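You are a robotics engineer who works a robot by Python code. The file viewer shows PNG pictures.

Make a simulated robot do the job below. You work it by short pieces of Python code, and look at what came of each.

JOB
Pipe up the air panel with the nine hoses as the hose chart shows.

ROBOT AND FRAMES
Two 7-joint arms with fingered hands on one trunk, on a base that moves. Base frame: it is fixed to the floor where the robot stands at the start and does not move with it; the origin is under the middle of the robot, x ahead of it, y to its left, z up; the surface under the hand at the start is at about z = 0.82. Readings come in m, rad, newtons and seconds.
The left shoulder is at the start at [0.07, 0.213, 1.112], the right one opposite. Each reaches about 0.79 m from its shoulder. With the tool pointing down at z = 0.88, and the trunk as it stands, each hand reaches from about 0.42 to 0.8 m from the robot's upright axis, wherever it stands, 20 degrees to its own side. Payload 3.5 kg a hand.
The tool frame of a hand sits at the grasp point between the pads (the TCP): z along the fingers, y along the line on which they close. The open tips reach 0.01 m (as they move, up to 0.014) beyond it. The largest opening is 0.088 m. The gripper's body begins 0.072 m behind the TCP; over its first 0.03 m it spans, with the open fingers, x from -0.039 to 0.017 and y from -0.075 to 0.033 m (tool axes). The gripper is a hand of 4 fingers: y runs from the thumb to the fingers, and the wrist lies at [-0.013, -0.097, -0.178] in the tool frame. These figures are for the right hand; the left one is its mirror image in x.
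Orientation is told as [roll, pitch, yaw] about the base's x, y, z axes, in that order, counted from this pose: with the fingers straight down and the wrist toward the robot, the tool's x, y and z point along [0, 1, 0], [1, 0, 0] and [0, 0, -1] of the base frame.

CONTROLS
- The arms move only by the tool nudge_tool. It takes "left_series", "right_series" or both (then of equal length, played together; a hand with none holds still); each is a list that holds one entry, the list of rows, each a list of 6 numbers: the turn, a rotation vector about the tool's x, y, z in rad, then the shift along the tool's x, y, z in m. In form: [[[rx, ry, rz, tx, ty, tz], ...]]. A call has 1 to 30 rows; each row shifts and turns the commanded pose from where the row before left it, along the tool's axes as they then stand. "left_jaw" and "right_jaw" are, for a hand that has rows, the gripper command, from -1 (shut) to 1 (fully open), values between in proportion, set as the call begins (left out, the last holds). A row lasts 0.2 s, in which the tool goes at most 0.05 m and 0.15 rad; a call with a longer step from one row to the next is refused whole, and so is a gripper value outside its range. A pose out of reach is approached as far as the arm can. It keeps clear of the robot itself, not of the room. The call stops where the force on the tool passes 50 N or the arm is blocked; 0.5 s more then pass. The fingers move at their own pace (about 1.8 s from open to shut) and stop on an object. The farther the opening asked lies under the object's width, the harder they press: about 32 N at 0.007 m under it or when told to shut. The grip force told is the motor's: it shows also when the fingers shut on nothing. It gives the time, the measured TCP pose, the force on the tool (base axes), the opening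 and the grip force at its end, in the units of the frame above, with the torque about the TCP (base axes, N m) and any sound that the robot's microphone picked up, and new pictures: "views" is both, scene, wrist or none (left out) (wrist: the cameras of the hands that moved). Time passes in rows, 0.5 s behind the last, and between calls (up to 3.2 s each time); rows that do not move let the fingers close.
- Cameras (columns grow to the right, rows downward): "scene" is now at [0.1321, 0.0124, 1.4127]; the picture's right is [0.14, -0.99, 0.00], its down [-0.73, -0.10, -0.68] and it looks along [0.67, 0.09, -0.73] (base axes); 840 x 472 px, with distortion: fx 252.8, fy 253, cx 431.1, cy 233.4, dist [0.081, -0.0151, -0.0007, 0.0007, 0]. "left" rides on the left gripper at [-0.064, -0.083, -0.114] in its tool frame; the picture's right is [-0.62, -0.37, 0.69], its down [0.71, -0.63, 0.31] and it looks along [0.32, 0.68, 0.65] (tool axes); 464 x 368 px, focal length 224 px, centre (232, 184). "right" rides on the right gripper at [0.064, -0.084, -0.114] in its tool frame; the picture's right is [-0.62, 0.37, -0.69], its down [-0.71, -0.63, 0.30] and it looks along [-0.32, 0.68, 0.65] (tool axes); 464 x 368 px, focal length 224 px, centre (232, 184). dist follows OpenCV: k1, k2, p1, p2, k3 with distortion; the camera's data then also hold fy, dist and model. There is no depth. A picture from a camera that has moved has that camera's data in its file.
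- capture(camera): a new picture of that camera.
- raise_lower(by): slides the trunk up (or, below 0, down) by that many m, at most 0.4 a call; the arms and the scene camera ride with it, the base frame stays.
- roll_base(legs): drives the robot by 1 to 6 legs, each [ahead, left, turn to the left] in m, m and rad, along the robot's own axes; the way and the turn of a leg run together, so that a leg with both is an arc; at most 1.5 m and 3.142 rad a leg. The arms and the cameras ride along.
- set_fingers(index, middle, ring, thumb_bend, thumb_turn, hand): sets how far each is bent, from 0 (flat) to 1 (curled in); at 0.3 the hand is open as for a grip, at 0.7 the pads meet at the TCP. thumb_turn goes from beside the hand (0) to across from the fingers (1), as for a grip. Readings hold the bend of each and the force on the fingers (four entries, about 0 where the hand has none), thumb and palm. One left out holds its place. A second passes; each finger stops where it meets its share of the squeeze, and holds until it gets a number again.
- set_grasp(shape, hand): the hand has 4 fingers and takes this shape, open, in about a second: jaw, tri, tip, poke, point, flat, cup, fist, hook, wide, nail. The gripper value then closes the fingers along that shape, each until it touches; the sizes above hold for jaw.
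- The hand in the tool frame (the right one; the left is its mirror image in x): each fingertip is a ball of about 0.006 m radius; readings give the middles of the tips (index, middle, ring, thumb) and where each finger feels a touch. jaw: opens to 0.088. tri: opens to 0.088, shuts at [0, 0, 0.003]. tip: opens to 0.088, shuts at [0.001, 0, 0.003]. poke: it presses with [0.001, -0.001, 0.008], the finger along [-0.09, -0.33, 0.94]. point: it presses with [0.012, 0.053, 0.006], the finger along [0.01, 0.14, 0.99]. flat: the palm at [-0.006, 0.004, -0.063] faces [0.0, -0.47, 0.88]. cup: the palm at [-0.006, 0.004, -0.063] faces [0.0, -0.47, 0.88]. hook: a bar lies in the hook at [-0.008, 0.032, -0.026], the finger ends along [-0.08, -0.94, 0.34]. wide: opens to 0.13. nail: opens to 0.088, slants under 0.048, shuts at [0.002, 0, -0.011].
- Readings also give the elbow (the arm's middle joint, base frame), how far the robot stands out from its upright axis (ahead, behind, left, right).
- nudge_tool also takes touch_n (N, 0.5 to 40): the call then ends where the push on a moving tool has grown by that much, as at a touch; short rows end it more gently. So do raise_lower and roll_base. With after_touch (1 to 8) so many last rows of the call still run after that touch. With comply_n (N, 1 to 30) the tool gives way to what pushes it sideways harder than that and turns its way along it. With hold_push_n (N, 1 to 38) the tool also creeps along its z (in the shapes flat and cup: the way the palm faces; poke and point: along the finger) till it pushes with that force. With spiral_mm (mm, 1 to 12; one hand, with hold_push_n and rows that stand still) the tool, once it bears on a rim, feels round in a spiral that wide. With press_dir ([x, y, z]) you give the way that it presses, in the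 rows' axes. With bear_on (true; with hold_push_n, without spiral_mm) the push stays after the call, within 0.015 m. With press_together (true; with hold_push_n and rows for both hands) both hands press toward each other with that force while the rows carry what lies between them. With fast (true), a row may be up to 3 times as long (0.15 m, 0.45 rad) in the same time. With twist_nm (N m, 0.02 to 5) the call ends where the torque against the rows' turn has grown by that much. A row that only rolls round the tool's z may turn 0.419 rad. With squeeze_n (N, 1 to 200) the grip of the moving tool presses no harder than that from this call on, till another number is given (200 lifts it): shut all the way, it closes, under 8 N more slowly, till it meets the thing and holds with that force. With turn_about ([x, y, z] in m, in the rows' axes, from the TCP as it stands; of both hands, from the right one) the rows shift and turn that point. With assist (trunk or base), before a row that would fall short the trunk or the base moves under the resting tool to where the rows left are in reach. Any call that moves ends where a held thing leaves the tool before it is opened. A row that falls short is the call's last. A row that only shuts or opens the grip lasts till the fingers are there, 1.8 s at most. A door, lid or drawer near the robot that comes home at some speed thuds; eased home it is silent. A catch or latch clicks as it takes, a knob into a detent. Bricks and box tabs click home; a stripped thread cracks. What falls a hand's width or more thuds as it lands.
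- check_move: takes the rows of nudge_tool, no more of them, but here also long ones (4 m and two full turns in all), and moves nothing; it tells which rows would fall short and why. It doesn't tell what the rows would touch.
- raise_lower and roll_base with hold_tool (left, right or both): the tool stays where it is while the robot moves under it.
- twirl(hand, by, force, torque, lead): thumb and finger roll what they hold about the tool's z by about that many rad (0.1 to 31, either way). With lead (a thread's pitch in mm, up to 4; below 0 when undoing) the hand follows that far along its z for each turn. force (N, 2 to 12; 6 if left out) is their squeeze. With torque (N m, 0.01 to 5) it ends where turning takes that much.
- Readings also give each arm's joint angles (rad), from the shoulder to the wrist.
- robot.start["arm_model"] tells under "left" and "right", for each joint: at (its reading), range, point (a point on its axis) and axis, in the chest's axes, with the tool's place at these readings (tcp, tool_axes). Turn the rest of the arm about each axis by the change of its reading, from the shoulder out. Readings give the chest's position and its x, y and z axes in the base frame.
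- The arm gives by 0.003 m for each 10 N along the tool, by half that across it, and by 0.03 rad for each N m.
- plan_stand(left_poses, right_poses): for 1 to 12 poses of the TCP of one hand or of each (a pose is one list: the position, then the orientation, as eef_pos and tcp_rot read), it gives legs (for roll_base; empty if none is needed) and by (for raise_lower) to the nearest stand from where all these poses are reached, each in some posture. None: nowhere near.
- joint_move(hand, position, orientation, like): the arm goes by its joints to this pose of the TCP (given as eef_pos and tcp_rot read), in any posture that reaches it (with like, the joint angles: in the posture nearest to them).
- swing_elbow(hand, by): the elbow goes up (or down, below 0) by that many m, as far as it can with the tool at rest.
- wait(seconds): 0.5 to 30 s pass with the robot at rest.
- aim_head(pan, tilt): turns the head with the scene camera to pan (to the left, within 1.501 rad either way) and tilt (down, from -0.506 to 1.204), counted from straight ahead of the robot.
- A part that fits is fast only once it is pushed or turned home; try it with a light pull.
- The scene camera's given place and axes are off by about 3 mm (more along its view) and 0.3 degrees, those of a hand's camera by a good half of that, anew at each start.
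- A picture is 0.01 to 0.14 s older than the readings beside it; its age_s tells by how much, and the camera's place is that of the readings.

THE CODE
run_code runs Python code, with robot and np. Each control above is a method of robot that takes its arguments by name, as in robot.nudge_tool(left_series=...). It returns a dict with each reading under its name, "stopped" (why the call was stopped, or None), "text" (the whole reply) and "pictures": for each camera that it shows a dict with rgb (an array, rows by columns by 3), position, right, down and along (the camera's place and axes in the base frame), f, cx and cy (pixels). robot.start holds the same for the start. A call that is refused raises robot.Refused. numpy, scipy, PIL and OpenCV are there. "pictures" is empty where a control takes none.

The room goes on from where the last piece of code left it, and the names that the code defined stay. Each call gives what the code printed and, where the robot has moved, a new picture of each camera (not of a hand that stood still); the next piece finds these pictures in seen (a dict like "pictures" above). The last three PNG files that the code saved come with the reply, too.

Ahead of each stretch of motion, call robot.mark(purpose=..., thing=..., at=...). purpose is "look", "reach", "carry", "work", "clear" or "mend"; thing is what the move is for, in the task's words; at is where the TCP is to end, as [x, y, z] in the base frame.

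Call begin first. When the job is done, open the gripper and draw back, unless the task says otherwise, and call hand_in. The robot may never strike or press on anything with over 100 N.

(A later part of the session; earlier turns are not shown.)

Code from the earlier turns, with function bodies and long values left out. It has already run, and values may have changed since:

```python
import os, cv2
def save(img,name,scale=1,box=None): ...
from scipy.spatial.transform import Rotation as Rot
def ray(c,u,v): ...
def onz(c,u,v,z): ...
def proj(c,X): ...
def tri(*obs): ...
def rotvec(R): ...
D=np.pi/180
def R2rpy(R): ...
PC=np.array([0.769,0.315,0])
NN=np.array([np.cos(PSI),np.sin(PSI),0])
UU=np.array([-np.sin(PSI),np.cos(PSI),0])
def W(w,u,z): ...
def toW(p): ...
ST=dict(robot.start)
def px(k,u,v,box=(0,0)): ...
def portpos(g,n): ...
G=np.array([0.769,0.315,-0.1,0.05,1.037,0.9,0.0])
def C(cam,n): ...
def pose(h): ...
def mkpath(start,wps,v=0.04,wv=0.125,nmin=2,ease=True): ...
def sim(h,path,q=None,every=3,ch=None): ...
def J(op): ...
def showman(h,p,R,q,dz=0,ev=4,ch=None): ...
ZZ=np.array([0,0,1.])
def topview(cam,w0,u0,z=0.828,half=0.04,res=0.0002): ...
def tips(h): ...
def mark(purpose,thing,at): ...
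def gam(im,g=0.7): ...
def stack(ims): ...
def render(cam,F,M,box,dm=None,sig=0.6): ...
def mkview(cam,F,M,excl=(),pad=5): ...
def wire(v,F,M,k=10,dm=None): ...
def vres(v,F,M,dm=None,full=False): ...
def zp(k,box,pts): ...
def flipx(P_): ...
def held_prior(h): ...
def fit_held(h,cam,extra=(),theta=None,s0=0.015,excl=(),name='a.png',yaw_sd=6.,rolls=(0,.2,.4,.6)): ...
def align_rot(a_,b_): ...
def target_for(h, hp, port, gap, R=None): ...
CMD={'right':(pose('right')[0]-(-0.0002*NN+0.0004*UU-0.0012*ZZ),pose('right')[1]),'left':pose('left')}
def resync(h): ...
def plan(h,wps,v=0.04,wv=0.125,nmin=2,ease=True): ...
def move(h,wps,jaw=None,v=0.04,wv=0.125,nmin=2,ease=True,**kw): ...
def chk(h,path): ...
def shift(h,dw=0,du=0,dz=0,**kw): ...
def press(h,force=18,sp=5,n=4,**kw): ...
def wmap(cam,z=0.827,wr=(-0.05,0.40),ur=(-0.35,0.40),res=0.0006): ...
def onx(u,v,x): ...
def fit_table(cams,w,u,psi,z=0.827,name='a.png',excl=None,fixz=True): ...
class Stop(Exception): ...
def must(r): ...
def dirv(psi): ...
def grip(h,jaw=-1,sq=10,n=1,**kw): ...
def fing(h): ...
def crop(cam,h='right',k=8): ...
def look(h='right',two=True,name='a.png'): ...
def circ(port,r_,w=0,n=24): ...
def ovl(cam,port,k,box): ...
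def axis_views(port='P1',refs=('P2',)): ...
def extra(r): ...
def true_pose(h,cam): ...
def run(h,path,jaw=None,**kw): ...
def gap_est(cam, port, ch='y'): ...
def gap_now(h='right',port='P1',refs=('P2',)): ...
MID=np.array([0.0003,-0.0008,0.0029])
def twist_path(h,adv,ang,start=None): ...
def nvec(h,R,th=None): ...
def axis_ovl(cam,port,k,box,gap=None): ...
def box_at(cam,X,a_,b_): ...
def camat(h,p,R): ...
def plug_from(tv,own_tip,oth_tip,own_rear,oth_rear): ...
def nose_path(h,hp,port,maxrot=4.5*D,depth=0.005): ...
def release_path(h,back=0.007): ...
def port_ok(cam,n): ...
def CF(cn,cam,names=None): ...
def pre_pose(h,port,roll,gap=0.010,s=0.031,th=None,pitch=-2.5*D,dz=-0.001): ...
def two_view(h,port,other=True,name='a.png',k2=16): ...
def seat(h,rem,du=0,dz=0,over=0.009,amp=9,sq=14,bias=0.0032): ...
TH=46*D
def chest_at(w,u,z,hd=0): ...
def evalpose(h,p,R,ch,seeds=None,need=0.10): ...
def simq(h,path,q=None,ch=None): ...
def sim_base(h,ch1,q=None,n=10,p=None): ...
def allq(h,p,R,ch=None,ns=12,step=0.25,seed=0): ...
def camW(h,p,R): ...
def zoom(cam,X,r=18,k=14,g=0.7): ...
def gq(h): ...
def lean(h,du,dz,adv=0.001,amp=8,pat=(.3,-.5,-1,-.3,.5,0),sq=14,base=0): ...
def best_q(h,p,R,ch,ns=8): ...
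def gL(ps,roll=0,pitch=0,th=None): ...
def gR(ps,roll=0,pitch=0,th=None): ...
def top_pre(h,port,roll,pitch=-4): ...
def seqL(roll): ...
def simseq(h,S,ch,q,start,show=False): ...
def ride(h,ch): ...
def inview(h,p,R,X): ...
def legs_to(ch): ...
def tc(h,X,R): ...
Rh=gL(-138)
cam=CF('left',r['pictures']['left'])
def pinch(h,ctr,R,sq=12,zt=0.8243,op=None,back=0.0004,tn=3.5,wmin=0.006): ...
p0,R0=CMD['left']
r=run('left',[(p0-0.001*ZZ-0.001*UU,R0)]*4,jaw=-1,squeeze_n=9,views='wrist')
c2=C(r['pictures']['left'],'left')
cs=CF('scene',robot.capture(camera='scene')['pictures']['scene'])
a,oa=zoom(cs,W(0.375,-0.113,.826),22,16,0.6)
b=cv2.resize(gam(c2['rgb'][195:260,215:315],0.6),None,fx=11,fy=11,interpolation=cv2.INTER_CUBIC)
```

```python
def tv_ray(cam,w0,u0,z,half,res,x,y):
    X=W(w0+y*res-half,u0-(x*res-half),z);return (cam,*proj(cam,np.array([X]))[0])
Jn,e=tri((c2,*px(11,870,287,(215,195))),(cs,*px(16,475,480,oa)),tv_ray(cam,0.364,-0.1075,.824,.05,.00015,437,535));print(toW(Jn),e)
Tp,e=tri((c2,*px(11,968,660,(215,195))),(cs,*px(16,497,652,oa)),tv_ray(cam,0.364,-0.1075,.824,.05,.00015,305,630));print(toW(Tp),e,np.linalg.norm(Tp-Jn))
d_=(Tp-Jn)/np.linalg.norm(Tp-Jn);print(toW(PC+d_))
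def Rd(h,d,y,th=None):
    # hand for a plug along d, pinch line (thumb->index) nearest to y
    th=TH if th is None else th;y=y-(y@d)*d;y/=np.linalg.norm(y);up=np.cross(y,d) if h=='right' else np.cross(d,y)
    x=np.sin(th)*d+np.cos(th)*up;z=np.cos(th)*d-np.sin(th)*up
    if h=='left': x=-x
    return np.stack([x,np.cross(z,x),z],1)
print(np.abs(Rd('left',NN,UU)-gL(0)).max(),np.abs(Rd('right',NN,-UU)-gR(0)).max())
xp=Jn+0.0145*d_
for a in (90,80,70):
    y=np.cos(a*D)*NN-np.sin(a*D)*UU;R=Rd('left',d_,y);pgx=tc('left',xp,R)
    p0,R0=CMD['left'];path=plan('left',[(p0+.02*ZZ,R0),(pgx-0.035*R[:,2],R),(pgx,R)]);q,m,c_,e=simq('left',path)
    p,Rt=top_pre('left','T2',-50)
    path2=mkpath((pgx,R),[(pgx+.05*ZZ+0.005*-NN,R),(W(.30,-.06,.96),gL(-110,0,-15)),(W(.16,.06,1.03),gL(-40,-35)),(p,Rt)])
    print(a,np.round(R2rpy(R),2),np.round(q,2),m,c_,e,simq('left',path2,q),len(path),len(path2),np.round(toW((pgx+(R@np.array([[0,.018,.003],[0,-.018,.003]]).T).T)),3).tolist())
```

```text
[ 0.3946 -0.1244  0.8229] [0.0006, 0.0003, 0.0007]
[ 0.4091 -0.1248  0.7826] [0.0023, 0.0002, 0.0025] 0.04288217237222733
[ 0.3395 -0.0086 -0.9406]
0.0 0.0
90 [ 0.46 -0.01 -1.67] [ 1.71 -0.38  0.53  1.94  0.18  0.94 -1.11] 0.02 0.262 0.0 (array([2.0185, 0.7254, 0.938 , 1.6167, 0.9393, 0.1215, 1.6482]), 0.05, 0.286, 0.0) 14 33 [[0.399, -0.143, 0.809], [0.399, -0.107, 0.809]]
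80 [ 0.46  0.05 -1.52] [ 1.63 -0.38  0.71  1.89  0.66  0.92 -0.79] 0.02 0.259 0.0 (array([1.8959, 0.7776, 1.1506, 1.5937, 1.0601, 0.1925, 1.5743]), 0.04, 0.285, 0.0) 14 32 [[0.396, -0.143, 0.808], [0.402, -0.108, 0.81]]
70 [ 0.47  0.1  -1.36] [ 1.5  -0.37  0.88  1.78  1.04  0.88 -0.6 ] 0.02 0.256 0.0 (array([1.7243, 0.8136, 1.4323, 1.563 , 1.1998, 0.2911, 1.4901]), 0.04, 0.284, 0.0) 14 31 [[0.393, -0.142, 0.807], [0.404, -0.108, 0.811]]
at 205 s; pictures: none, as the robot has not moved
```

```python
R=Rd('left',d_,np.cos(86*D)*NN-np.sin(86*D)*UU);pgx=tc('left',xp,R);p0,R0=CMD['left']
for wps in ([(p0+.018*ZZ,R0),(pgx-0.04*R[:,2],R),(pgx-0.022*R[:,2],R)],):
    path=plan('left',wps);print(simq('left',path));chk('left',path+[(pgx,R)])
q=simq('left',path+[(pgx,R)])[0]
showman('left',pgx,R,q,ev=3)
# lowest hand points along the path
HP=np.array([[0,.019,.003],[0,-.019,.003],[.009,-.003,-.039],[.022,-.006,-.046],[.03,.02,-.05],[0,.045,-.02],[0,-.04,-.03]])
for p,Rr in path: print(np.round(toW(p),3),np.round(toW(p+HP@Rr.T)[:,2],3))
```

```text
(array([ 1.7301, -0.3814,  0.6907,  1.9875,  0.5115,  0.9447, -0.8732]), 0.02, 0.26, 0.0)
every row is in reach
   [ 1.69 -0.38  0.61  1.93  0.39  0.94 -0.97] m0.02 elb [0.36 0.04 1.24] [0.351, 0.29, 0.275, 0.117, 0.262]
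   [ 1.56 -0.2   0.73  1.93  0.41  0.98 -1.22] m0.20 elb [0.34 0.08 1.2 ] [0.355, 0.286, 0.275, 0.118, 0.262]
   [ 1.42 -0.04  0.87  1.93  0.4   1.02 -1.47] m0.36 elb [0.32 0.13 1.17] [0.373, 0.284, 0.275, 0.118, 0.262]
   [ 1.28  0.09  1.01  1.93  0.37  1.05 -1.74] m0.49 elb [0.32 0.16 1.13] [0.398, 0.285, 0.275, 0.118, 0.262]
   [ 1.12  0.19  1.15  1.93  0.31  1.08 -2.  ] m0.58 elb [0.33 0.2  1.09] [0.424, 0.289, 0.275, 0.118, 0.262]
   [ 0.96  0.27  1.28  1.93  0.23  1.1  -2.27] m0.58 elb [0.35 0.22 1.06] [0.448, 0.295, 0.275, 0.118, 0.262]
   [ 0.8   0.31  1.42  1.93  0.13  1.12 -2.54] m0.46 elb [0.38 0.24 1.02] [0.468, 0.302, 0.275, 0.118, 0.262]
   [ 0.63  0.33  1.56  1.94  0.03  1.12 -2.81] m0.19 elb [0.41 0.25 1.  ] [0.484, 0.309, 0.275, 0.118, 0.262]
[ 0.362 -0.106  0.848] [0.846 0.846 0.87  0.866 0.864 0.863 0.87 ]
[ 0.363 -0.107  0.848] [0.846 0.845 0.873 0.871 0.87  0.865 0.87 ]
[ 0.367 -0.108  0.848] [0.847 0.844 0.876 0.875 0.876 0.868 0.871]
[ 0.372 -0.11   0.848] [0.847 0.844 0.879 0.879 0.881 0.87  0.872]
[ 0.378 -0.112  0.848] [0.847 0.844 0.881 0.883 0.887 0.871 0.873]
[ 0.384 -0.114  0.848] [0.847 0.843 0.883 0.887 0.891 0.872 0.873]
[ 0.392 -0.117  0.848] [0.847 0.843 0.885 0.89  0.895 0.872 0.874]
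[ 0.399 -0.119  0.848] [0.847 0.843 0.886 0.893 0.899 0.872 0.874]
[ 0.405 -0.122  0.848] [0.847 0.844 0.887 0.895 0.902 0.872 0.875]
[ 0.411 -0.124  0.848] [0.846 0.844 0.888 0.897 0.904 0.87  0.875]
[ 0.415 -0.126  0.848] [0.846 0.844 0.888 0.898 0.905 0.869 0.875]
[ 0.418 -0.127  0.848] [0.845 0.845 0.887 0.899 0.906 0.867 0.875]
[ 0.416 -0.127  0.844] [0.841 0.841 0.883 0.895 0.901 0.861 0.871]
[ 0.41  -0.126  0.832] [0.829 0.829 0.871 0.883 0.89  0.849 0.859]
at 205 s; pictures: scene
```

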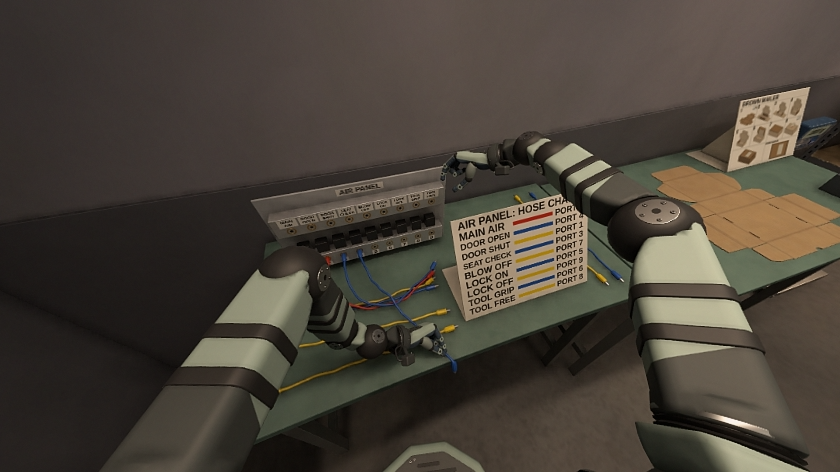

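```python
path=[(p0+.004*ZZ,R0)]+path
mark('reach','dangling plug of the blue hose from port 4',pgx)
r=must(run('left',path,jaw=J(0.026),views='wrist'))
c3=C(r['pictures']['left'],'left');cs=CF('scene',robot.capture(camera='scene')['pictures']['scene'])
def mk(im,cam,o,k,Xs,col=(0,255,0)):
    for u,v in proj(cam,np.array(Xs)): cv2.drawMarker(im,(int(round((u-o[0]+.5)*k-.5)),int(round((v-o[1]+.5)*k-.5))),col,0,9,1)
    return im
b,ob=zoom(c3,xp,45,8,0.6);a,oa=zoom(cs,xp,22,16,0.6)
save(stack([mk(b,c3,ob,8,[Jn,xp,Tp]),mk(a,cs,oa,16,[Jn,xp,Tp])]),'a.png')
```

```text
left W[ 0.4096 -0.128   0.8315] F[-0.9, 0.0, -0.5] w0.0250 grip0.1 stop=None err [-0.5 -1.7 -0.2] 0.003 
   q [ 1.64 -0.27  0.79  1.99  0.59  0.98 -0.99] elb [0.35 0.07 1.23] chart [0.354, 0.304, 0.292, 0.126, 0.276] chestz 1.227
  refs ['T1', 'T2', 'T3', 'T4', 'T5', 'T6', 'T7', 'T8', 'T9', 'P5', 'P6', 'P7', 'P8', 'P9'] camfix scene [-0.   0.1  0.  -0.5  0.  -0.4] [ 0.02 -0.   -0.06  0.05  0.03 -0.01 -0.01  0.01  0.02  0.02 -0.11  0.06  0.01 -0.01  0.02  0.04  0.05 -0.04  0.09 -0.11  0.03  0.01  0.02  0.01 -0.16  0.06
  0.06 -0.05]
at 209 s; pictures: scene, left, a.png
```

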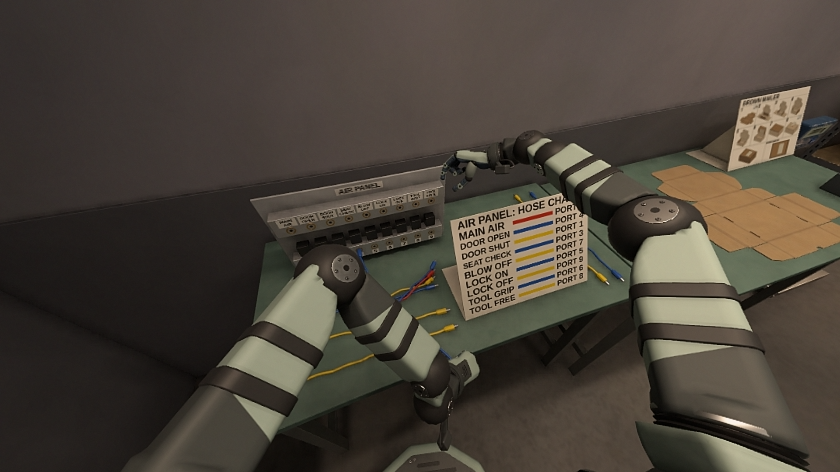

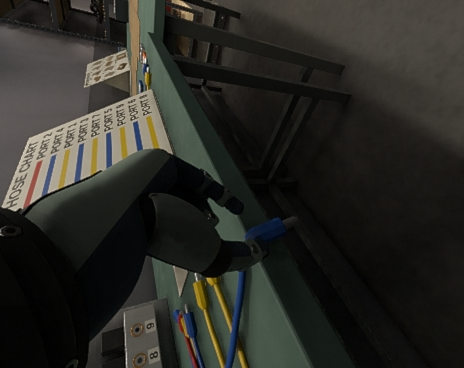

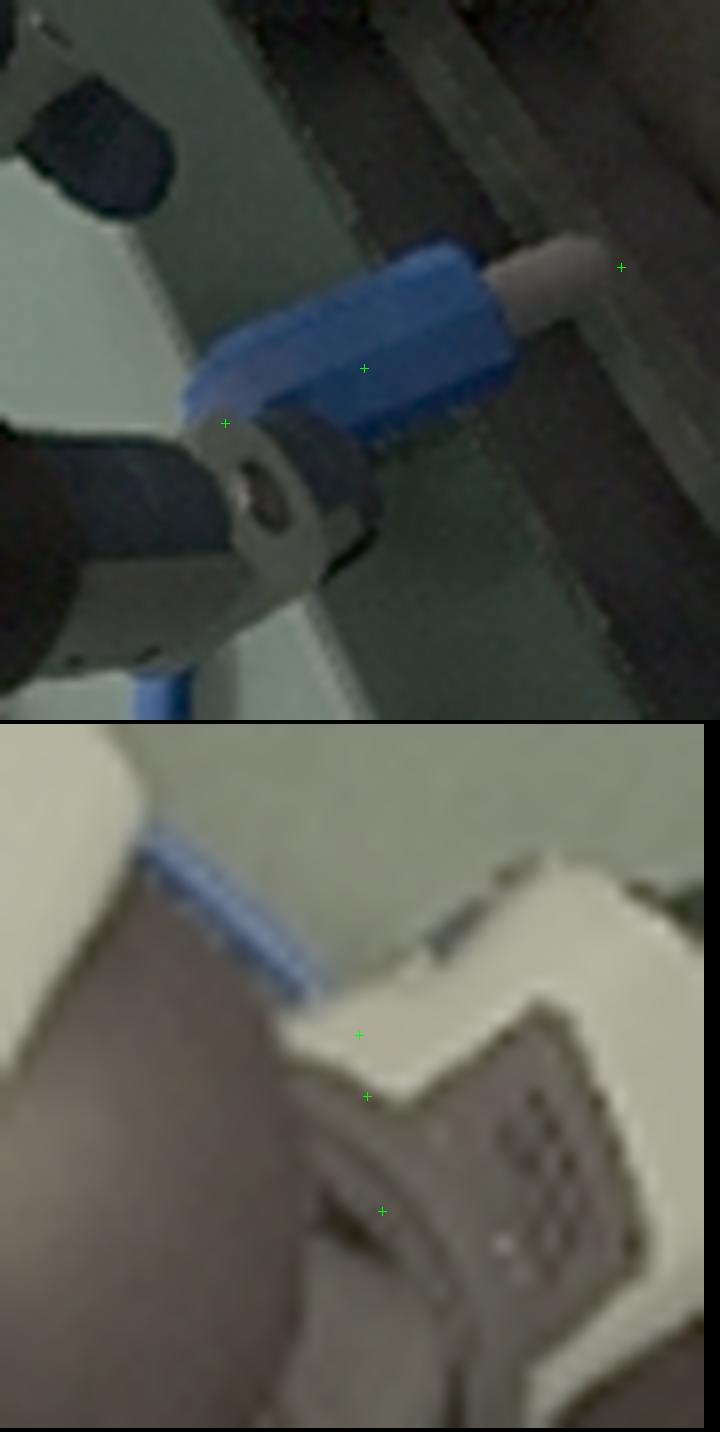

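```python
def on_ray(cam,uv,X):
    d=ray(cam,*uv);d=d[1] if isinstance(d,tuple) else d;d=d/np.linalg.norm(d);return cam['position']+d*((X-cam['position'])@d)
J2=on_ray(c3,px(8,205,418,ob),Jn);T2_=on_ray(c3,px(8,603,253,ob),Tp);print(toW(J2),toW(T2_),np.linalg.norm(T2_-J2))
d_=(T2_-J2)/np.linalg.norm(T2_-J2);xp=T2_-0.029*d_;print(toW(xp),toW(PC+d_))
R=Rd('left',d_,np.cos(86*D)*NN-np.sin(86*D)*UU);pgx=tc('left',xp,R)+0.6*(CMD['left'][0]-pose('left')[0])
r=move('left',[(pgx,R)],v=0.007,touch_n=3.5,views='wrist');print(toW(tips('left')))
must(r)
r=grip('left',sq=12,n=4,views='wrist');gq('left')
save(cv2.resize(gam(r['pictures']['left']['rgb'][170:270,184:324]),None,fx=7,fy=7,interpolation=cv2.INTER_CUBIC),'a.png')
```

```text
[ 0.3942 -0.1256  0.8244] [ 0.4092 -0.1267  0.7836] 0.04349493691436857
[ 0.3992 -0.1259  0.8108] [ 0.3444 -0.0254 -0.9385]
left W[ 0.4013 -0.1259  0.8129] F[0.4, 0.2, 0.3] w0.0250 grip0.0 stop=None err [ 0.9  0.1 -0.8] 0.005 
   q [ 1.55 -0.18  0.75  1.94  0.4   0.99 -1.24] elb [0.34 0.09 1.2 ] chart [0.356, 0.287, 0.278, 0.119, 0.264] chestz 1.2277
[[ 0.398  -0.1444  0.8099]
 [ 0.412  -0.1242  0.8525]
 [ 0.4025 -0.1204  0.864 ]
 [ 0.4013 -0.1067  0.81  ]]
left W[ 0.4011 -0.1261  0.8132] F[1.1, 0.9, 0.4] w0.0074 grip11.3 stop=None 
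   q [ 1.56 -0.18  0.75  1.94  0.4   0.99 -1.24] elb [0.34 0.09 1.2 ] chart [0.356, 0.288, 0.278, 0.119, 0.264] chestz 1.2276
   tips [-0.004, 0.0105, 0.0039] [0.0001, -0.01, 0.0023] ff [10.9, 0.0, 0.1, 0.0, 11.4, 0.0] touch [[-0.0029, 0.0069, 0.0039], None, None, [-0.0017, -0.0051, 0.0012]] t 212.1
   gq (out,fwd mm) index (0.8, -0.8) thumb (-2.0, 0.5) span 12.4 width 0.0074
at 212 s; pictures: scene, left, a.png
```

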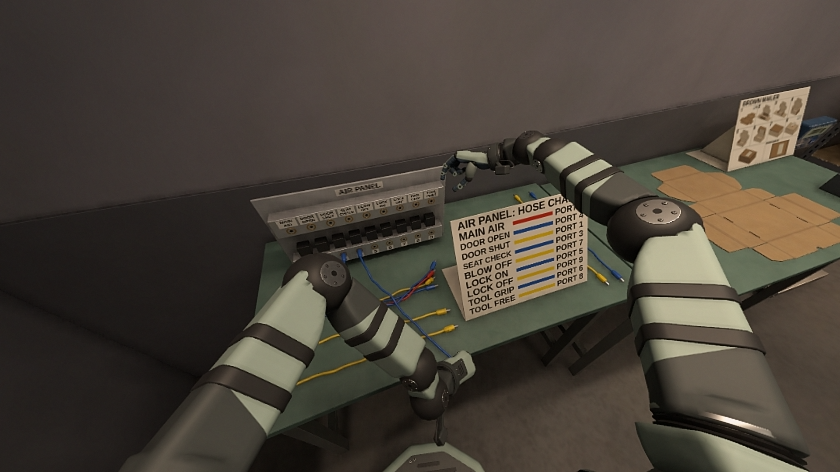

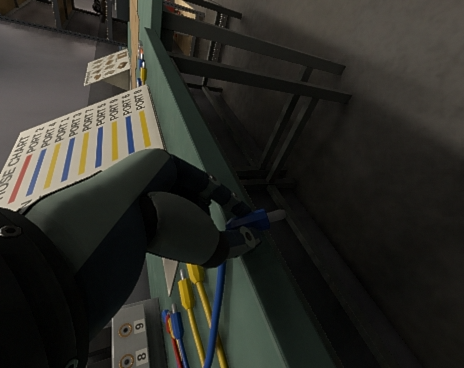

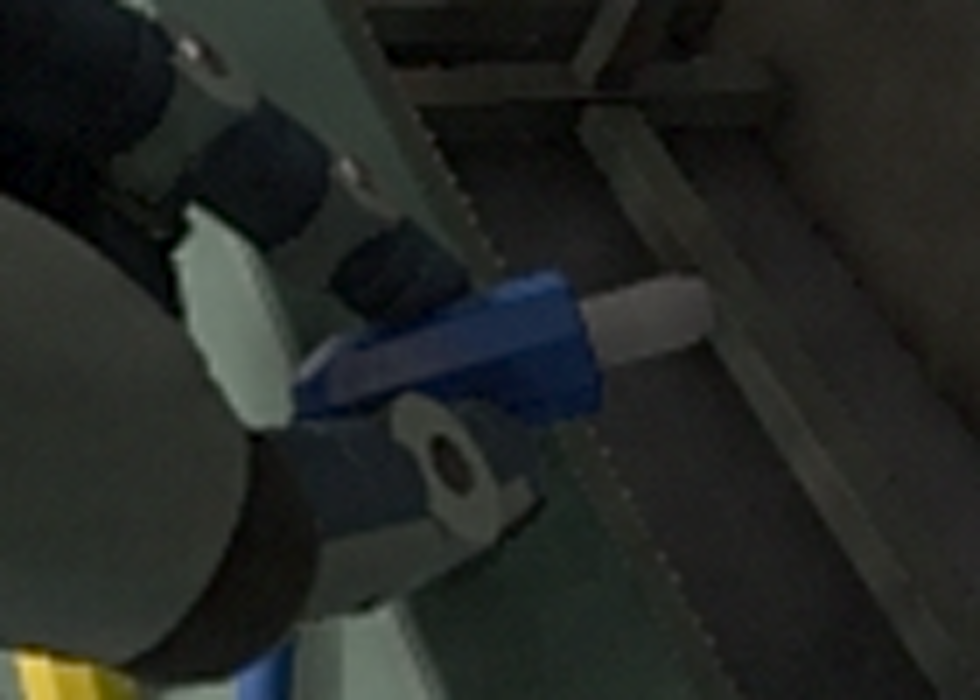

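```python
def ang(R0,R1): return np.linalg.norm(rotvec(R0.T@R1))
def sl(R0,R1,t): return R0@Rot.from_rotvec(t*rotvec(R0.T@R1)).as_matrix()
pp,Rp=pre_pose('left','T2',-50*D,gap=0.011,pitch=-5*D,dz=0.0)
p0,R0=CMD['left'];print(ang(R0,Rp))
for wps in ([(p0+.035*ZZ,R0),(W(.34,-.08,.93),gL(-130,0,-25)),(W(.2,.03,1.02),gL(-65,-25)),(W(.085,.135,1.033),gL(-8,-48,-4)),(pp,Rp)],
            [(p0+.035*ZZ,R0),(W(.35,-.07,.92),sl(R0,Rp,.22)),(W(.22,.05,1.02),sl(R0,Rp,.6)),(W(.085,.14,1.033),sl(R0,Rp,.96)),(pp,Rp)]):
    path=plan('left',wps,v=.04,wv=.13);print(len(path),simq('left',path))
    print(np.round([np.linalg.norm(p-(portpos(G,'P4')-.03*NN)) for p,R in path],2))
    print(np.round([toW(PC+R@np.array([-np.sin(TH),0,np.cos(TH)])) for p,R in path[::4]],2).tolist())
sim('left',path);chk('left',path);
```

```text
2.677583663432215
31 (array([1.8076, 0.7915, 1.3106, 1.5647, 1.158 , 0.2243, 1.5295]), 0.26, 0.285, 0.0)
[0.41 0.41 0.41 0.4  0.39 0.38 0.37 0.36 0.35 0.34 0.33 0.32 0.3  0.29 0.28 0.27 0.25 0.24 0.23 0.22 0.21 0.2  0.2  0.19 0.19 0.18 0.18 0.18 0.18 0.17 0.17]
[[0.34, -0.02, -0.94], [0.55, -0.31, -0.77], [0.6, -0.63, -0.5], [0.36, -0.9, -0.26], [-0.04, -1.0, -0.09], [-0.47, -0.88, 0.01], [-0.82, -0.57, 0.01], [-0.99, -0.14, -0.07]]
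23 (array([ 1.3098, -0.3814, -2.1702,  1.4891, -1.4461,  0.643 , -2.982 ]), 0.02, 0.285, 0.237)
[0.41 0.41 0.4  0.38 0.36 0.34 0.32 0.31 0.29 0.28 0.26 0.25 0.24 0.23 0.22 0.21 0.2  0.2  0.19 0.18 0.18 0.17 0.17]
[[0.34, -0.02, -0.94], [0.14, 0.3, -0.94], [-0.19, 0.53, -0.82], [-0.55, 0.57, -0.61], [-0.84, 0.41, -0.36], [-0.99, 0.09, -0.13]]
2 [ 1.76 -0.1   0.91  2.11  0.63  0.84 -1.25] e0.000 m0.30 elb [0.32 0.11 1.26] chart [0.392, 0.316, 0.3, 0.132, 0.286]
5 [ 1.98  0.06  0.85  2.22  0.51  0.59 -1.69] e0.000 m0.30 elb [0.32 0.16 1.33] chart [0.46, 0.334, 0.308, 0.155, 0.305]
8 [ 2.18  0.21  0.79  2.26  0.49  0.31 -2.13] e0.000 m0.26 elb [0.34 0.21 1.38] chart [0.535, 0.359, 0.321, 0.188, 0.329]
11 [ 2.35  0.33  0.69  2.22  0.51  0.07 -2.62] e0.000 m0.29 elb [0.36 0.25 1.41] chart [0.588, 0.384, 0.335, 0.227, 0.353]
14 [ 2.52  0.15  0.31  2.14  0.21 -0.06 -2.98] e0.010 m0.02 elb [0.4  0.21 1.45] chart [0.594, 0.397, 0.347, 0.266, 0.37]
17 [ 2.42 -0.38 -0.46  2.04 -0.66 -0.02 -2.98] e0.069 m0.02 elb [0.42 0.08 1.42] chart [0.51, 0.426, 0.383, 0.327, 0.418]
20 [ 1.78 -0.38 -1.4   1.95 -1.26  0.31 -2.98] e0.237 m0.02 elb [0.34 0.08 1.28] chart [0.388, 0.388, 0.507, 0.499, 0.57]
22 [ 1.31 -0.38 -2.17  1.49 -1.45  0.64 -2.98] e0.110 m0.02 elb [0.34 0.08 1.17] chart [0.343, 0.343, 0.426, 0.439, 0.488]
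left hand would fall short: row 17, 18, 19, 20, 21, 22, 23 (row 17: the arm would meet the robot's body; short by 0.02 m and 0.122 rad; another posture of the arm reaches the last pose; with assist the robot looks for a place from which the rows are in reach)
at 212 s; pictures: scene
```

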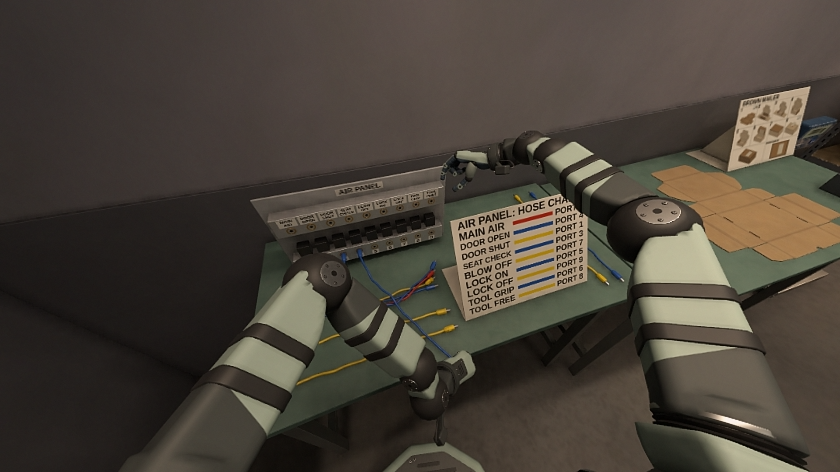

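```python
wps=[(p0+.035*ZZ,R0),(W(.34,-.08,.93),gL(-130,0,-25)),(W(.2,.03,1.02),gL(-65,-25)),(W(.085,.135,1.033),gL(-8,-48,-4)),(pp,Rp)]
path=plan('left',wps,v=.04,wv=.132);print(len(path),simq('left',path));c=chk('left',path)
assert 'every row' in c['text']
mark('carry','blue hose from port 4 to DOOR OPEN',pp)
r=must(run('left',path[:8],jaw=-1,squeeze_n=13));fing('left');gq('left')
t=np.array(ST['left_fingertips']);assert np.linalg.norm(t[0]-t[3])>0.0195
CMD['left']=path[7]
r=must(run('left',path[8:]));fing('left');gq('left')
tv=two_view('left','T2')
```

```text
31 (array([1.8078, 0.7915, 1.3104, 1.5647, 1.1579, 0.2242, 1.5296]), 0.26, 0.285, 0.0)
every row is in reach
left W[ 0.3601 -0.0957  0.9142] F[-0.8, 0.0, -0.4] w0.0088 grip12.9 stop=None err [ 1.5 -1.4 -0.8] 0.004 
   q [ 1.66  0.34  1.13  2.17  0.65  0.7  -0.62] elb [0.3  0.23 1.23] chart [0.476, 0.324, 0.297, 0.139, 0.274] chestz 1.2217
   tips [-0.0005, 0.0104, 0.0036] [-0.0041, -0.0088, 0.0017] ff [12.0, 0.0, 0.1, 0.1, 12.0, 0.0] touch [[-0.0015, 0.0078, 0.0027], None, None, [-0.0019, -0.005, 0.0026]] t 214.7
   gq (out,fwd mm) index (-1.3, 0.1) thumb (2.2, -1.0) span 12.8 width 0.0088
left W[0.0477 0.152  1.0275] F[0.3, 0.3, -0.4] w0.0033 grip13.0 stop=None err [ 2.2  1.5 -2. ] 0.003 
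   q [1.84 0.79 1.29 1.59 1.17 0.21 1.55] elb [0.34 0.36 1.27] chart [0.602, 0.428, 0.392, 0.363, 0.411] chestz 1.2184
   tips [-0.0069, 0.0014, 0.0015] [0.0112, 0.0029, -0.0033] ff [14.7, 0.0, 0.0, 0.0, 13.0, 0.0] touch [[-0.0043, 0.0066, 0.0022], None, None, [0.008, 0.0028, -0.0004]] t 220.4
   gq (out,fwd mm) index (2.3, -1.4) thumb (-0.1, 4.3) span 13.1 width 0.0033
  refs ['T1', 'T2', 'T3', 'T4'] camfix left [-0.6 -2.6  0.4  2.7 -0.6 -3.2] [-0.11  0.06 -0.19 -0.27  0.1  -0.03  0.15 -0.01]
  refs ['T2', 'T3', 'T4', 'T5', 'T6', 'T7', 'T8', 'P5', 'P6', 'P7', 'P8', 'P9'] camfix right [-0.9  0.4 -0.1 -1.2 -2.3  0.2] [-0.03 -0.02  0.05  0.07 -0.03 -0.02  0.01 -0.03  0.02  0.04 -0.01  0.02 -0.1   0.02 -0.01 -0.04  0.02  0.18 -0.   -0.06 -0.08 -0.04 -0.01 -0.03]
at 220 s; pictures: scene, left, a.png
```

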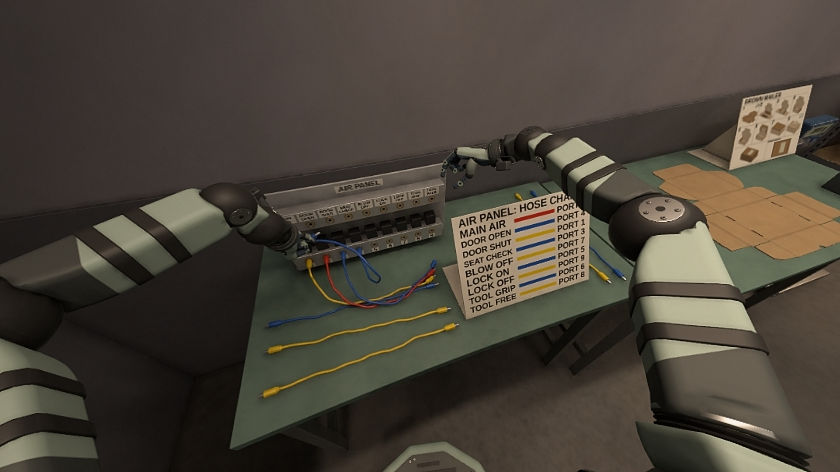

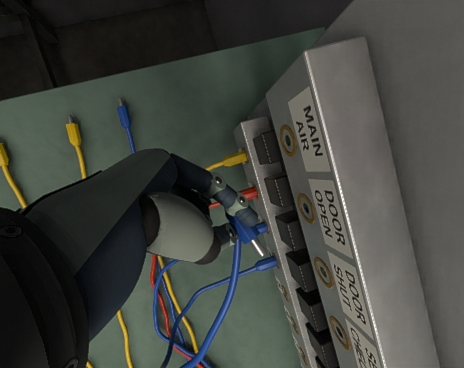

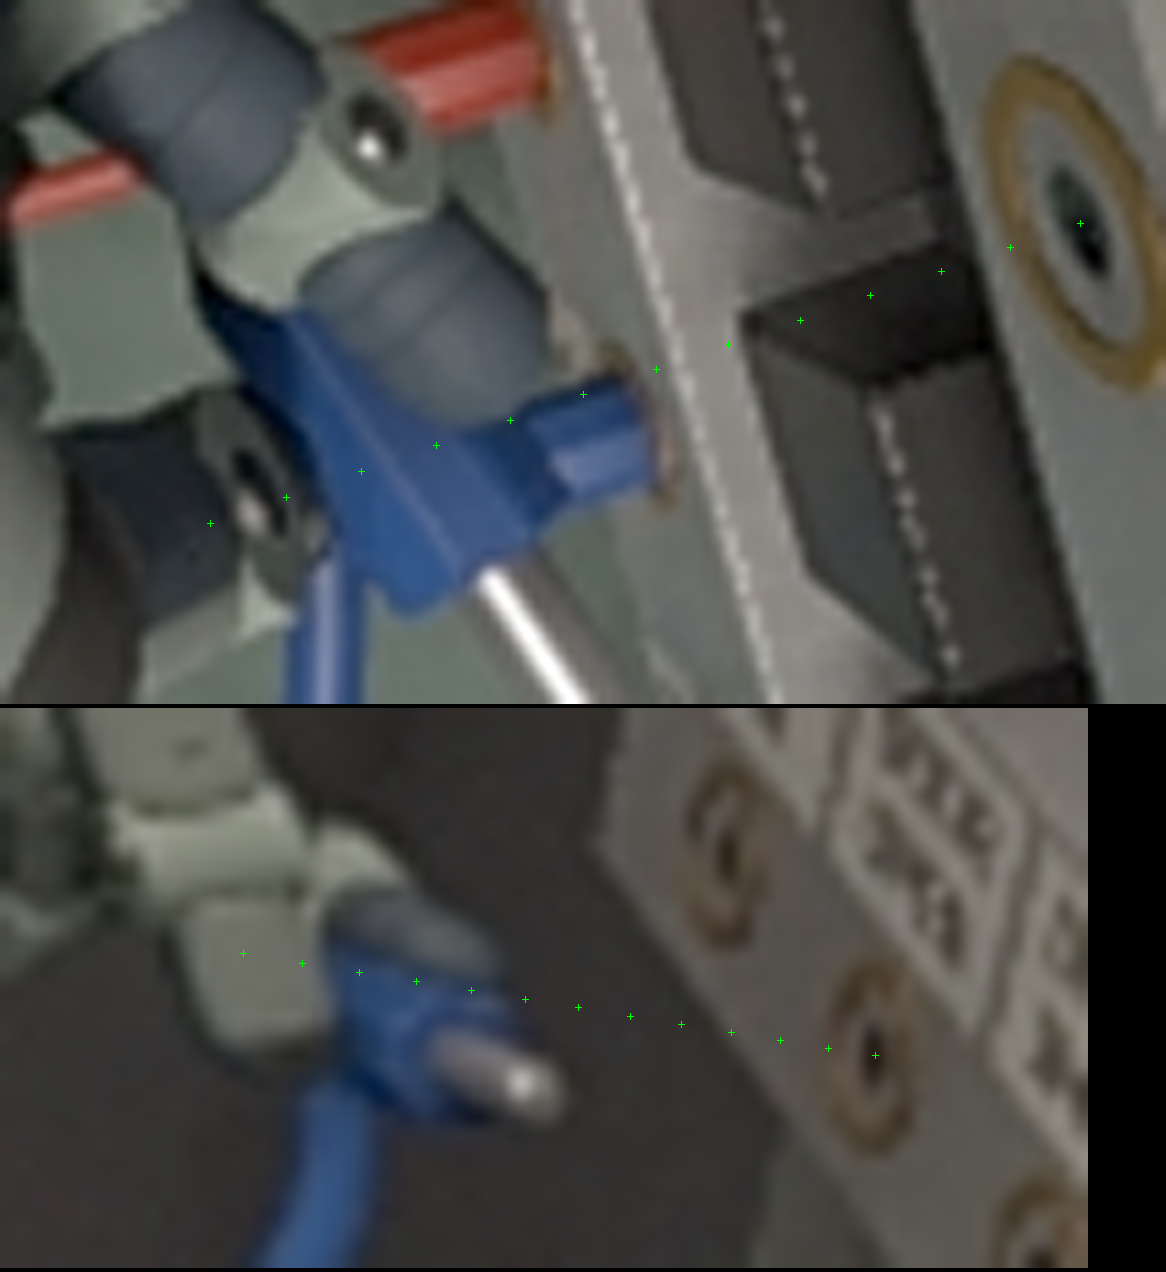

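```python
p0,R0=CMD['left'];pl=W(0.342,-0.125,0.832)
for wps in ([(W(.10,.12,1.02),gL(-12,-45,-4)),(W(.22,0.0,.96),gL(-58,-20)),(pl+.035*ZZ+.012*UU+.012*NN,gL(-88)),(pl+.006*ZZ,gL(-90))],):
    path=plan('left',wps,v=.04,wv=.13);print(len(path),simq('left',path),np.round([np.linalg.norm(p-(portpos(G,'P4')-.03*NN)) for p,R in path],2))
chk('left',path)
im=robot.capture(camera='left')['pictures']['left']['rgb'];im2=robot.capture(camera='right')['pictures']['right']['rgb']
save(np.hstack([cv2.resize(gam(im[150:368,120:340]),None,fx=3.5,fy=3.5,interpolation=cv2.INTER_CUBIC),cv2.resize(gam(im2[50:268,0:220]),None,fx=3.5,fy=3.5,interpolation=cv2.INTER_CUBIC)]),'a.png')
```

```text
16 (array([ 1.6084, -0.1014,  0.5531,  1.9665,  0.0969,  1.2119,  0.4434]), 0.28, 0.274, 0.0) [0.17 0.17 0.16 0.16 0.17 0.17 0.18 0.19 0.2  0.22 0.25 0.28 0.31 0.33 0.35 0.36]
every row is in reach
at 220 s; pictures: scene, a.png
```

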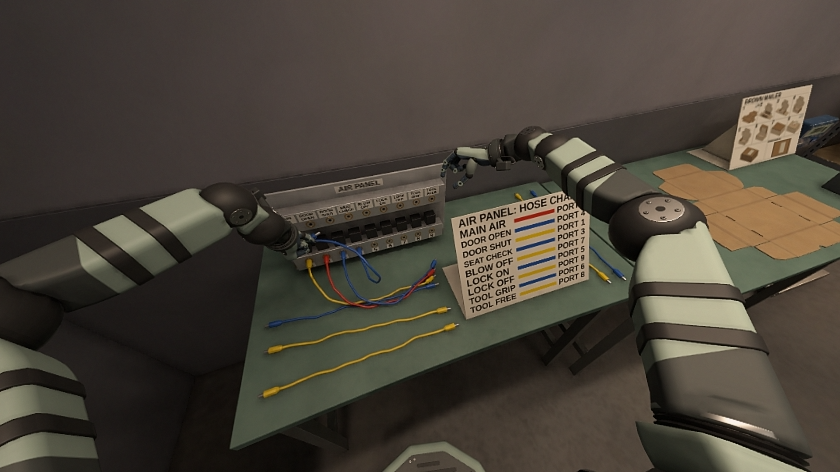

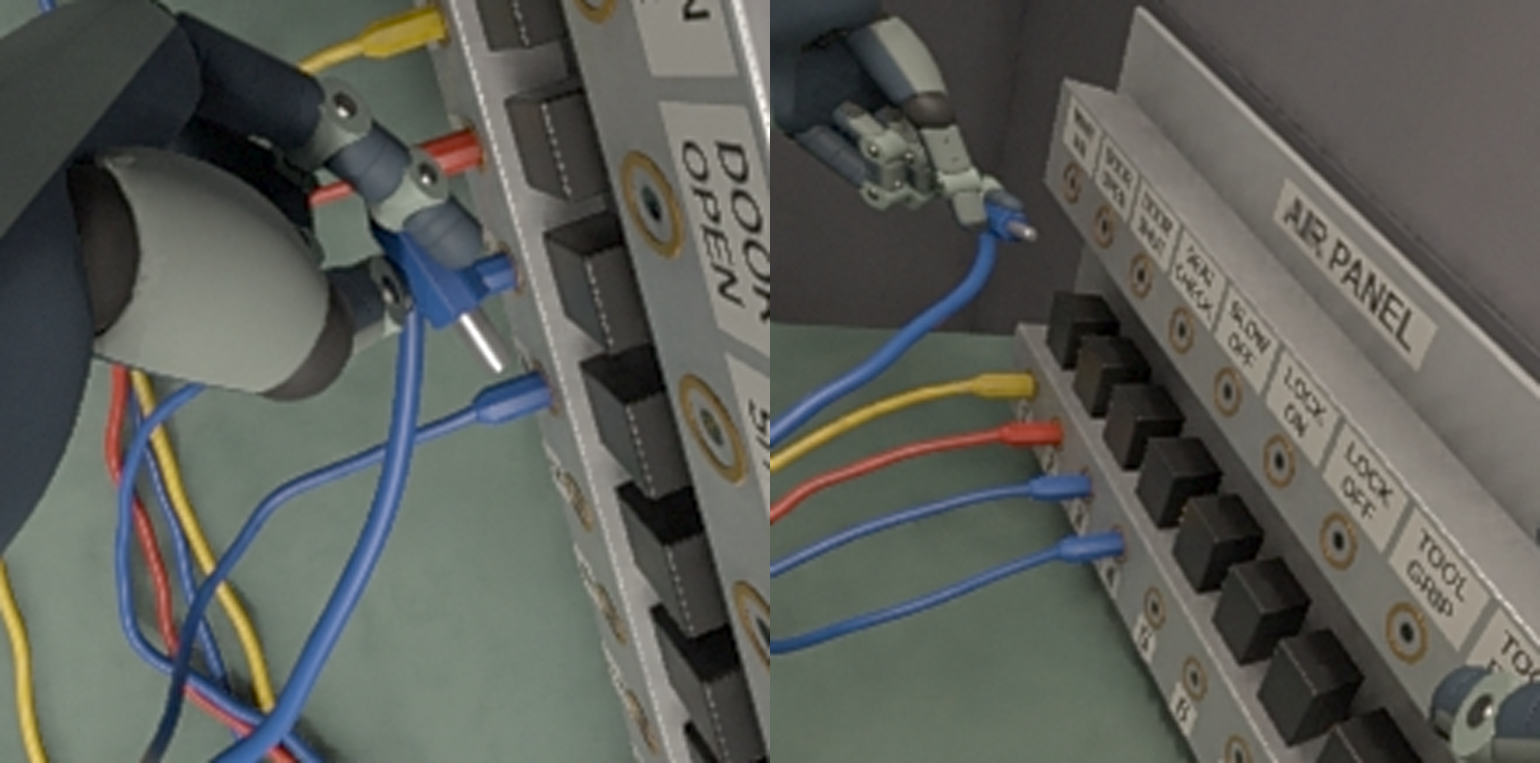

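```python
mark('mend','blue plug, laid down for a new grip',pl)
r=must(run('left',path));fing('left')
p0,R0=CMD['left']
r=run('left',[(p0-d*ZZ,R0) for d in (.003,.005,.007)],touch_n=3,views='wrist');fing('left');print(toW(tips('left')))
```

```text
left W[ 0.3414 -0.1311  0.84  ] F[0.2, -4.8, 7.5] w0.0035 grip13.2 stop=None err [-0.6 -6.1  2. ] 0.009 
   q [ 1.61 -0.12  0.56  1.96  0.12  1.21  0.47] elb [0.32 0.11 1.21] chart [0.37, 0.287, 0.271, 0.078, 0.203] chestz 1.2195
   tips [-0.0069, 0.0014, 0.0015] [0.0099, 0.0041, -0.003] ff [20.1, 0.0, 0.0, 0.0, 12.2, 0.1] touch [[-0.0058, 0.007, 0.0034], None, None, [0.0084, 0.0027, 0.0005]] t 224.0
left W[ 0.3405 -0.1312  0.8399] F[0.2, -1.8, 4.1] w0.0039 grip12.4 stop=stopped in row 3 (left hand): the force on the tool changed by as much as was asked; the commanded pose now lies on the row's line, as far along as the tool got err [-1.5 -6.2  8.9] 0.017 
   q [ 1.61 -0.13  0.55  1.96  0.1   1.22  0.46] elb [0.33 0.11 1.21] chart [0.369, 0.286, 0.272, 0.078, 0.203] chestz 1.2196
   tips [-0.0067, 0.0021, 0.0017] [0.0093, 0.0048, -0.0029] ff [20.9, 0.0, 0.0, 0.0, 11.8, 0.1] touch [[-0.0054, 0.0083, 0.003], None, None, [0.0079, 0.0038, 0.0014]] t 225.0
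[[ 0.3384 -0.1372  0.8434]
 [ 0.3412 -0.0922  0.87  ]
 [ 0.3447 -0.0777  0.8641]
 [ 0.3355 -0.1226  0.8355]]
at 225 s; pictures: scene, left
```

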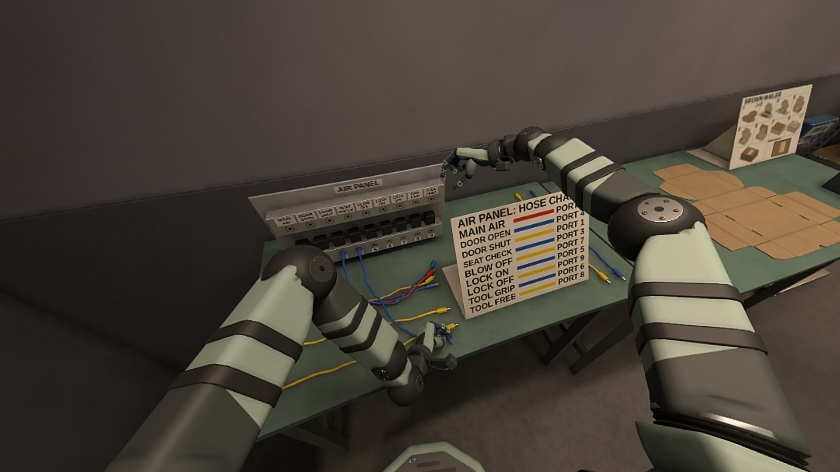

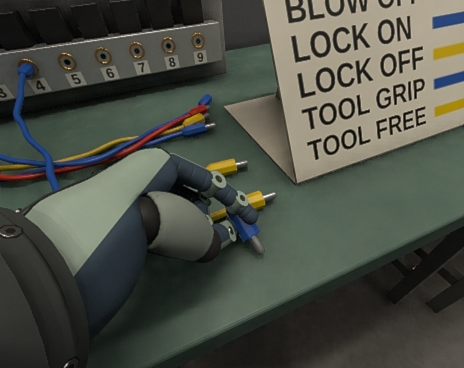

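```python
p0,R0=pose('left');CMD['left']=(CMD['left'][0],CMD['left'][1])
pc_,Rc_=CMD['left']
r=run('left',[(p0+.0005*ZZ,Rc_)]*3+[(p0+.005*ZZ,Rc_),(p0+.010*ZZ,Rc_)],jaw=J(0.026),squeeze_n=7,views='wrist');fing('left');resync('left')
cam=CF('left',r['pictures']['left']);cs=CF('scene',robot.capture(camera='scene')['pictures']['scene'])
save(np.hstack([topview(cam,0.34,-0.13,.827,half=0.05,res=0.00018),topview(cs,0.34,-0.13,.827,half=0.05,res=0.00018)]),'a.png');print(toW(tips('left')))
```

```text
left W[ 0.3408 -0.1289  0.8502] F[0.4, -0.5, -0.2] w0.0258 grip0.0 stop=None err [0.3 2.3 0.3] 0.010 
   q [ 1.63 -0.09  0.59  1.99  0.14  1.22  0.46] elb [0.32 0.12 1.21] chart [0.377, 0.292, 0.277, 0.083, 0.209] chestz 1.2197
   tips [-0.0005, 0.0193, 0.0029] [0.0004, -0.0203, 0.0023] ff [0.0, 0.0, 0.0, 0.0, 0.1, 0.0] touch [[-0.0054, 0.0083, 0.003], None, None, [0.0079, 0.0038, 0.0014]] t 228.2
  refs ['P5', 'P6', 'P7', 'P8', 'P9'] camfix left [-0.3  0.3 -0.1 -0.5 -0.9 -1.1] [-0.02  0.07 -0.09  0.   -0.01 -0.    0.04  0.03  0.01 -0.05]
  refs ['T1', 'T2', 'T3', 'T4', 'T5', 'T6', 'T7', 'T8', 'T9', 'P5', 'P6', 'P7', 'P8', 'P9'] camfix scene [-0.   0.  -0.1 -0.7  0.2 -0.2] [-0.06  0.02 -0.05  0.03  0.06 -0.02  0.04 -0.12 -0.04 -0.04 -0.05 -0.02 -0.07 -0.02 -0.03 -0.04 -0.05 -0.03  0.16  0.02  0.09 -0.    0.04  0.11 -0.02  0.03
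  0.01  0.13]
[[ 0.3215 -0.1313  0.8486]
 [ 0.3438 -0.0958  0.8736]
 [ 0.3467 -0.0807  0.8701]
 [ 0.3611 -0.1302  0.8482]]
at 229 s; pictures: scene, left, a.png
```

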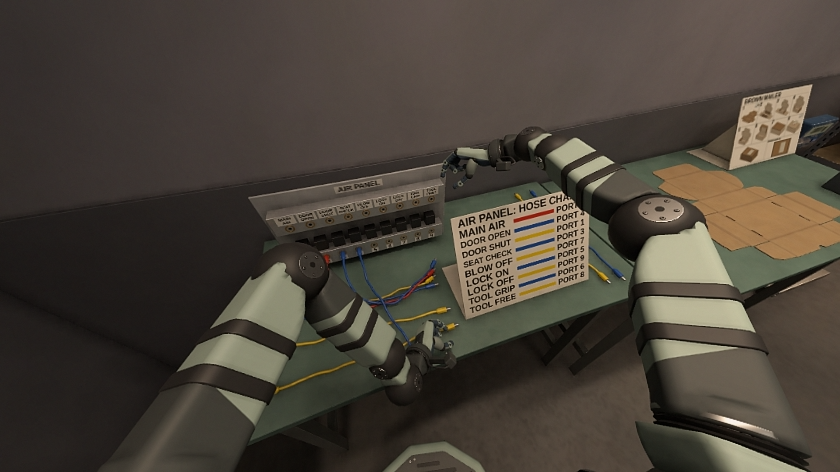

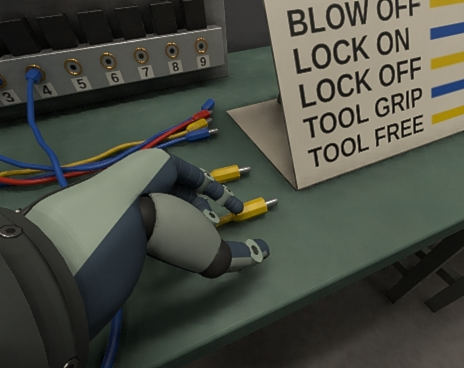

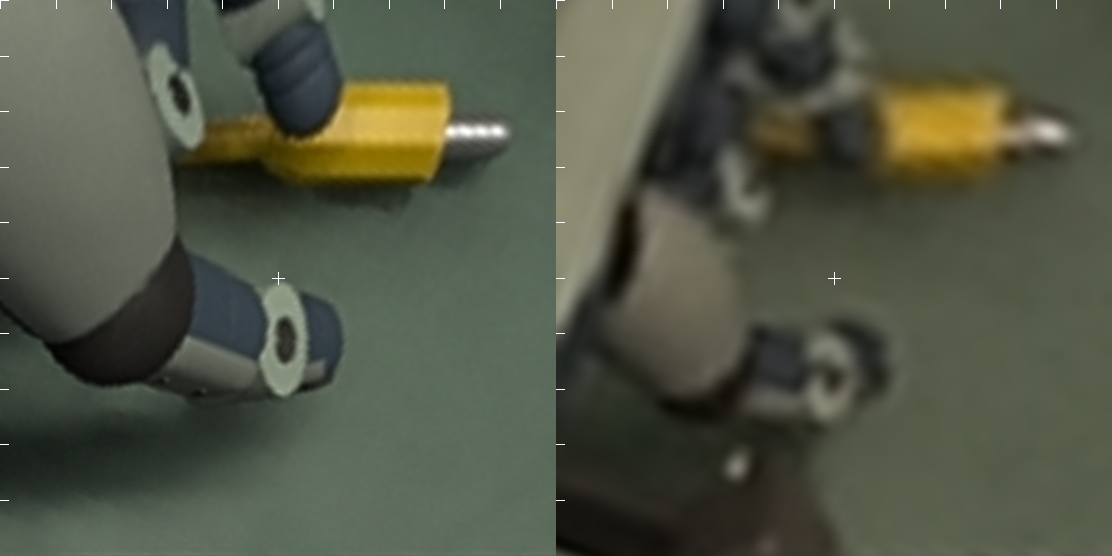

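```python
cr=CF('right',robot.capture(camera='right')['pictures']['right'])
for uv in ((118,315),(112,345),(106,366),(62,185)): print(toW(onz(cam,*uv,0.824)))
save(np.hstack([cv2.resize(gam(cam['rgb'][268:368,60:200]),None,fx=5,fy=5,interpolation=cv2.INTER_CUBIC),cv2.resize(gam(cs['rgb'][320:420,350:490]),None,fx=5,fy=5,interpolation=cv2.INTER_CUBIC)]),'a.png')
```

```text
refs ['T1', 'T2', 'T3', 'T4', 'T5', 'T6', 'T7', 'T8', 'P5', 'P6', 'P7', 'P8', 'P9'] camfix right [-0.7  0.  -0.   0.4 -1.7  0.1] [-0.17 -0.09  0.06 -0.02  0.02  0.02  0.05  0.03  0.03  0.06  0.02 -0.   -0.04 -0.01 -0.16 -0.03  0.05 -0.03  0.13  0.15  0.01  0.01 -0.04  0.01 -0.06 -0.09]
[ 0.3564 -0.0335  0.824 ]
[ 0.3719 -0.0299  0.824 ]
[ 0.3809 -0.0268  0.824 ]
[0.199  0.0212 0.824 ]
at 231 s; pictures: a.png
```

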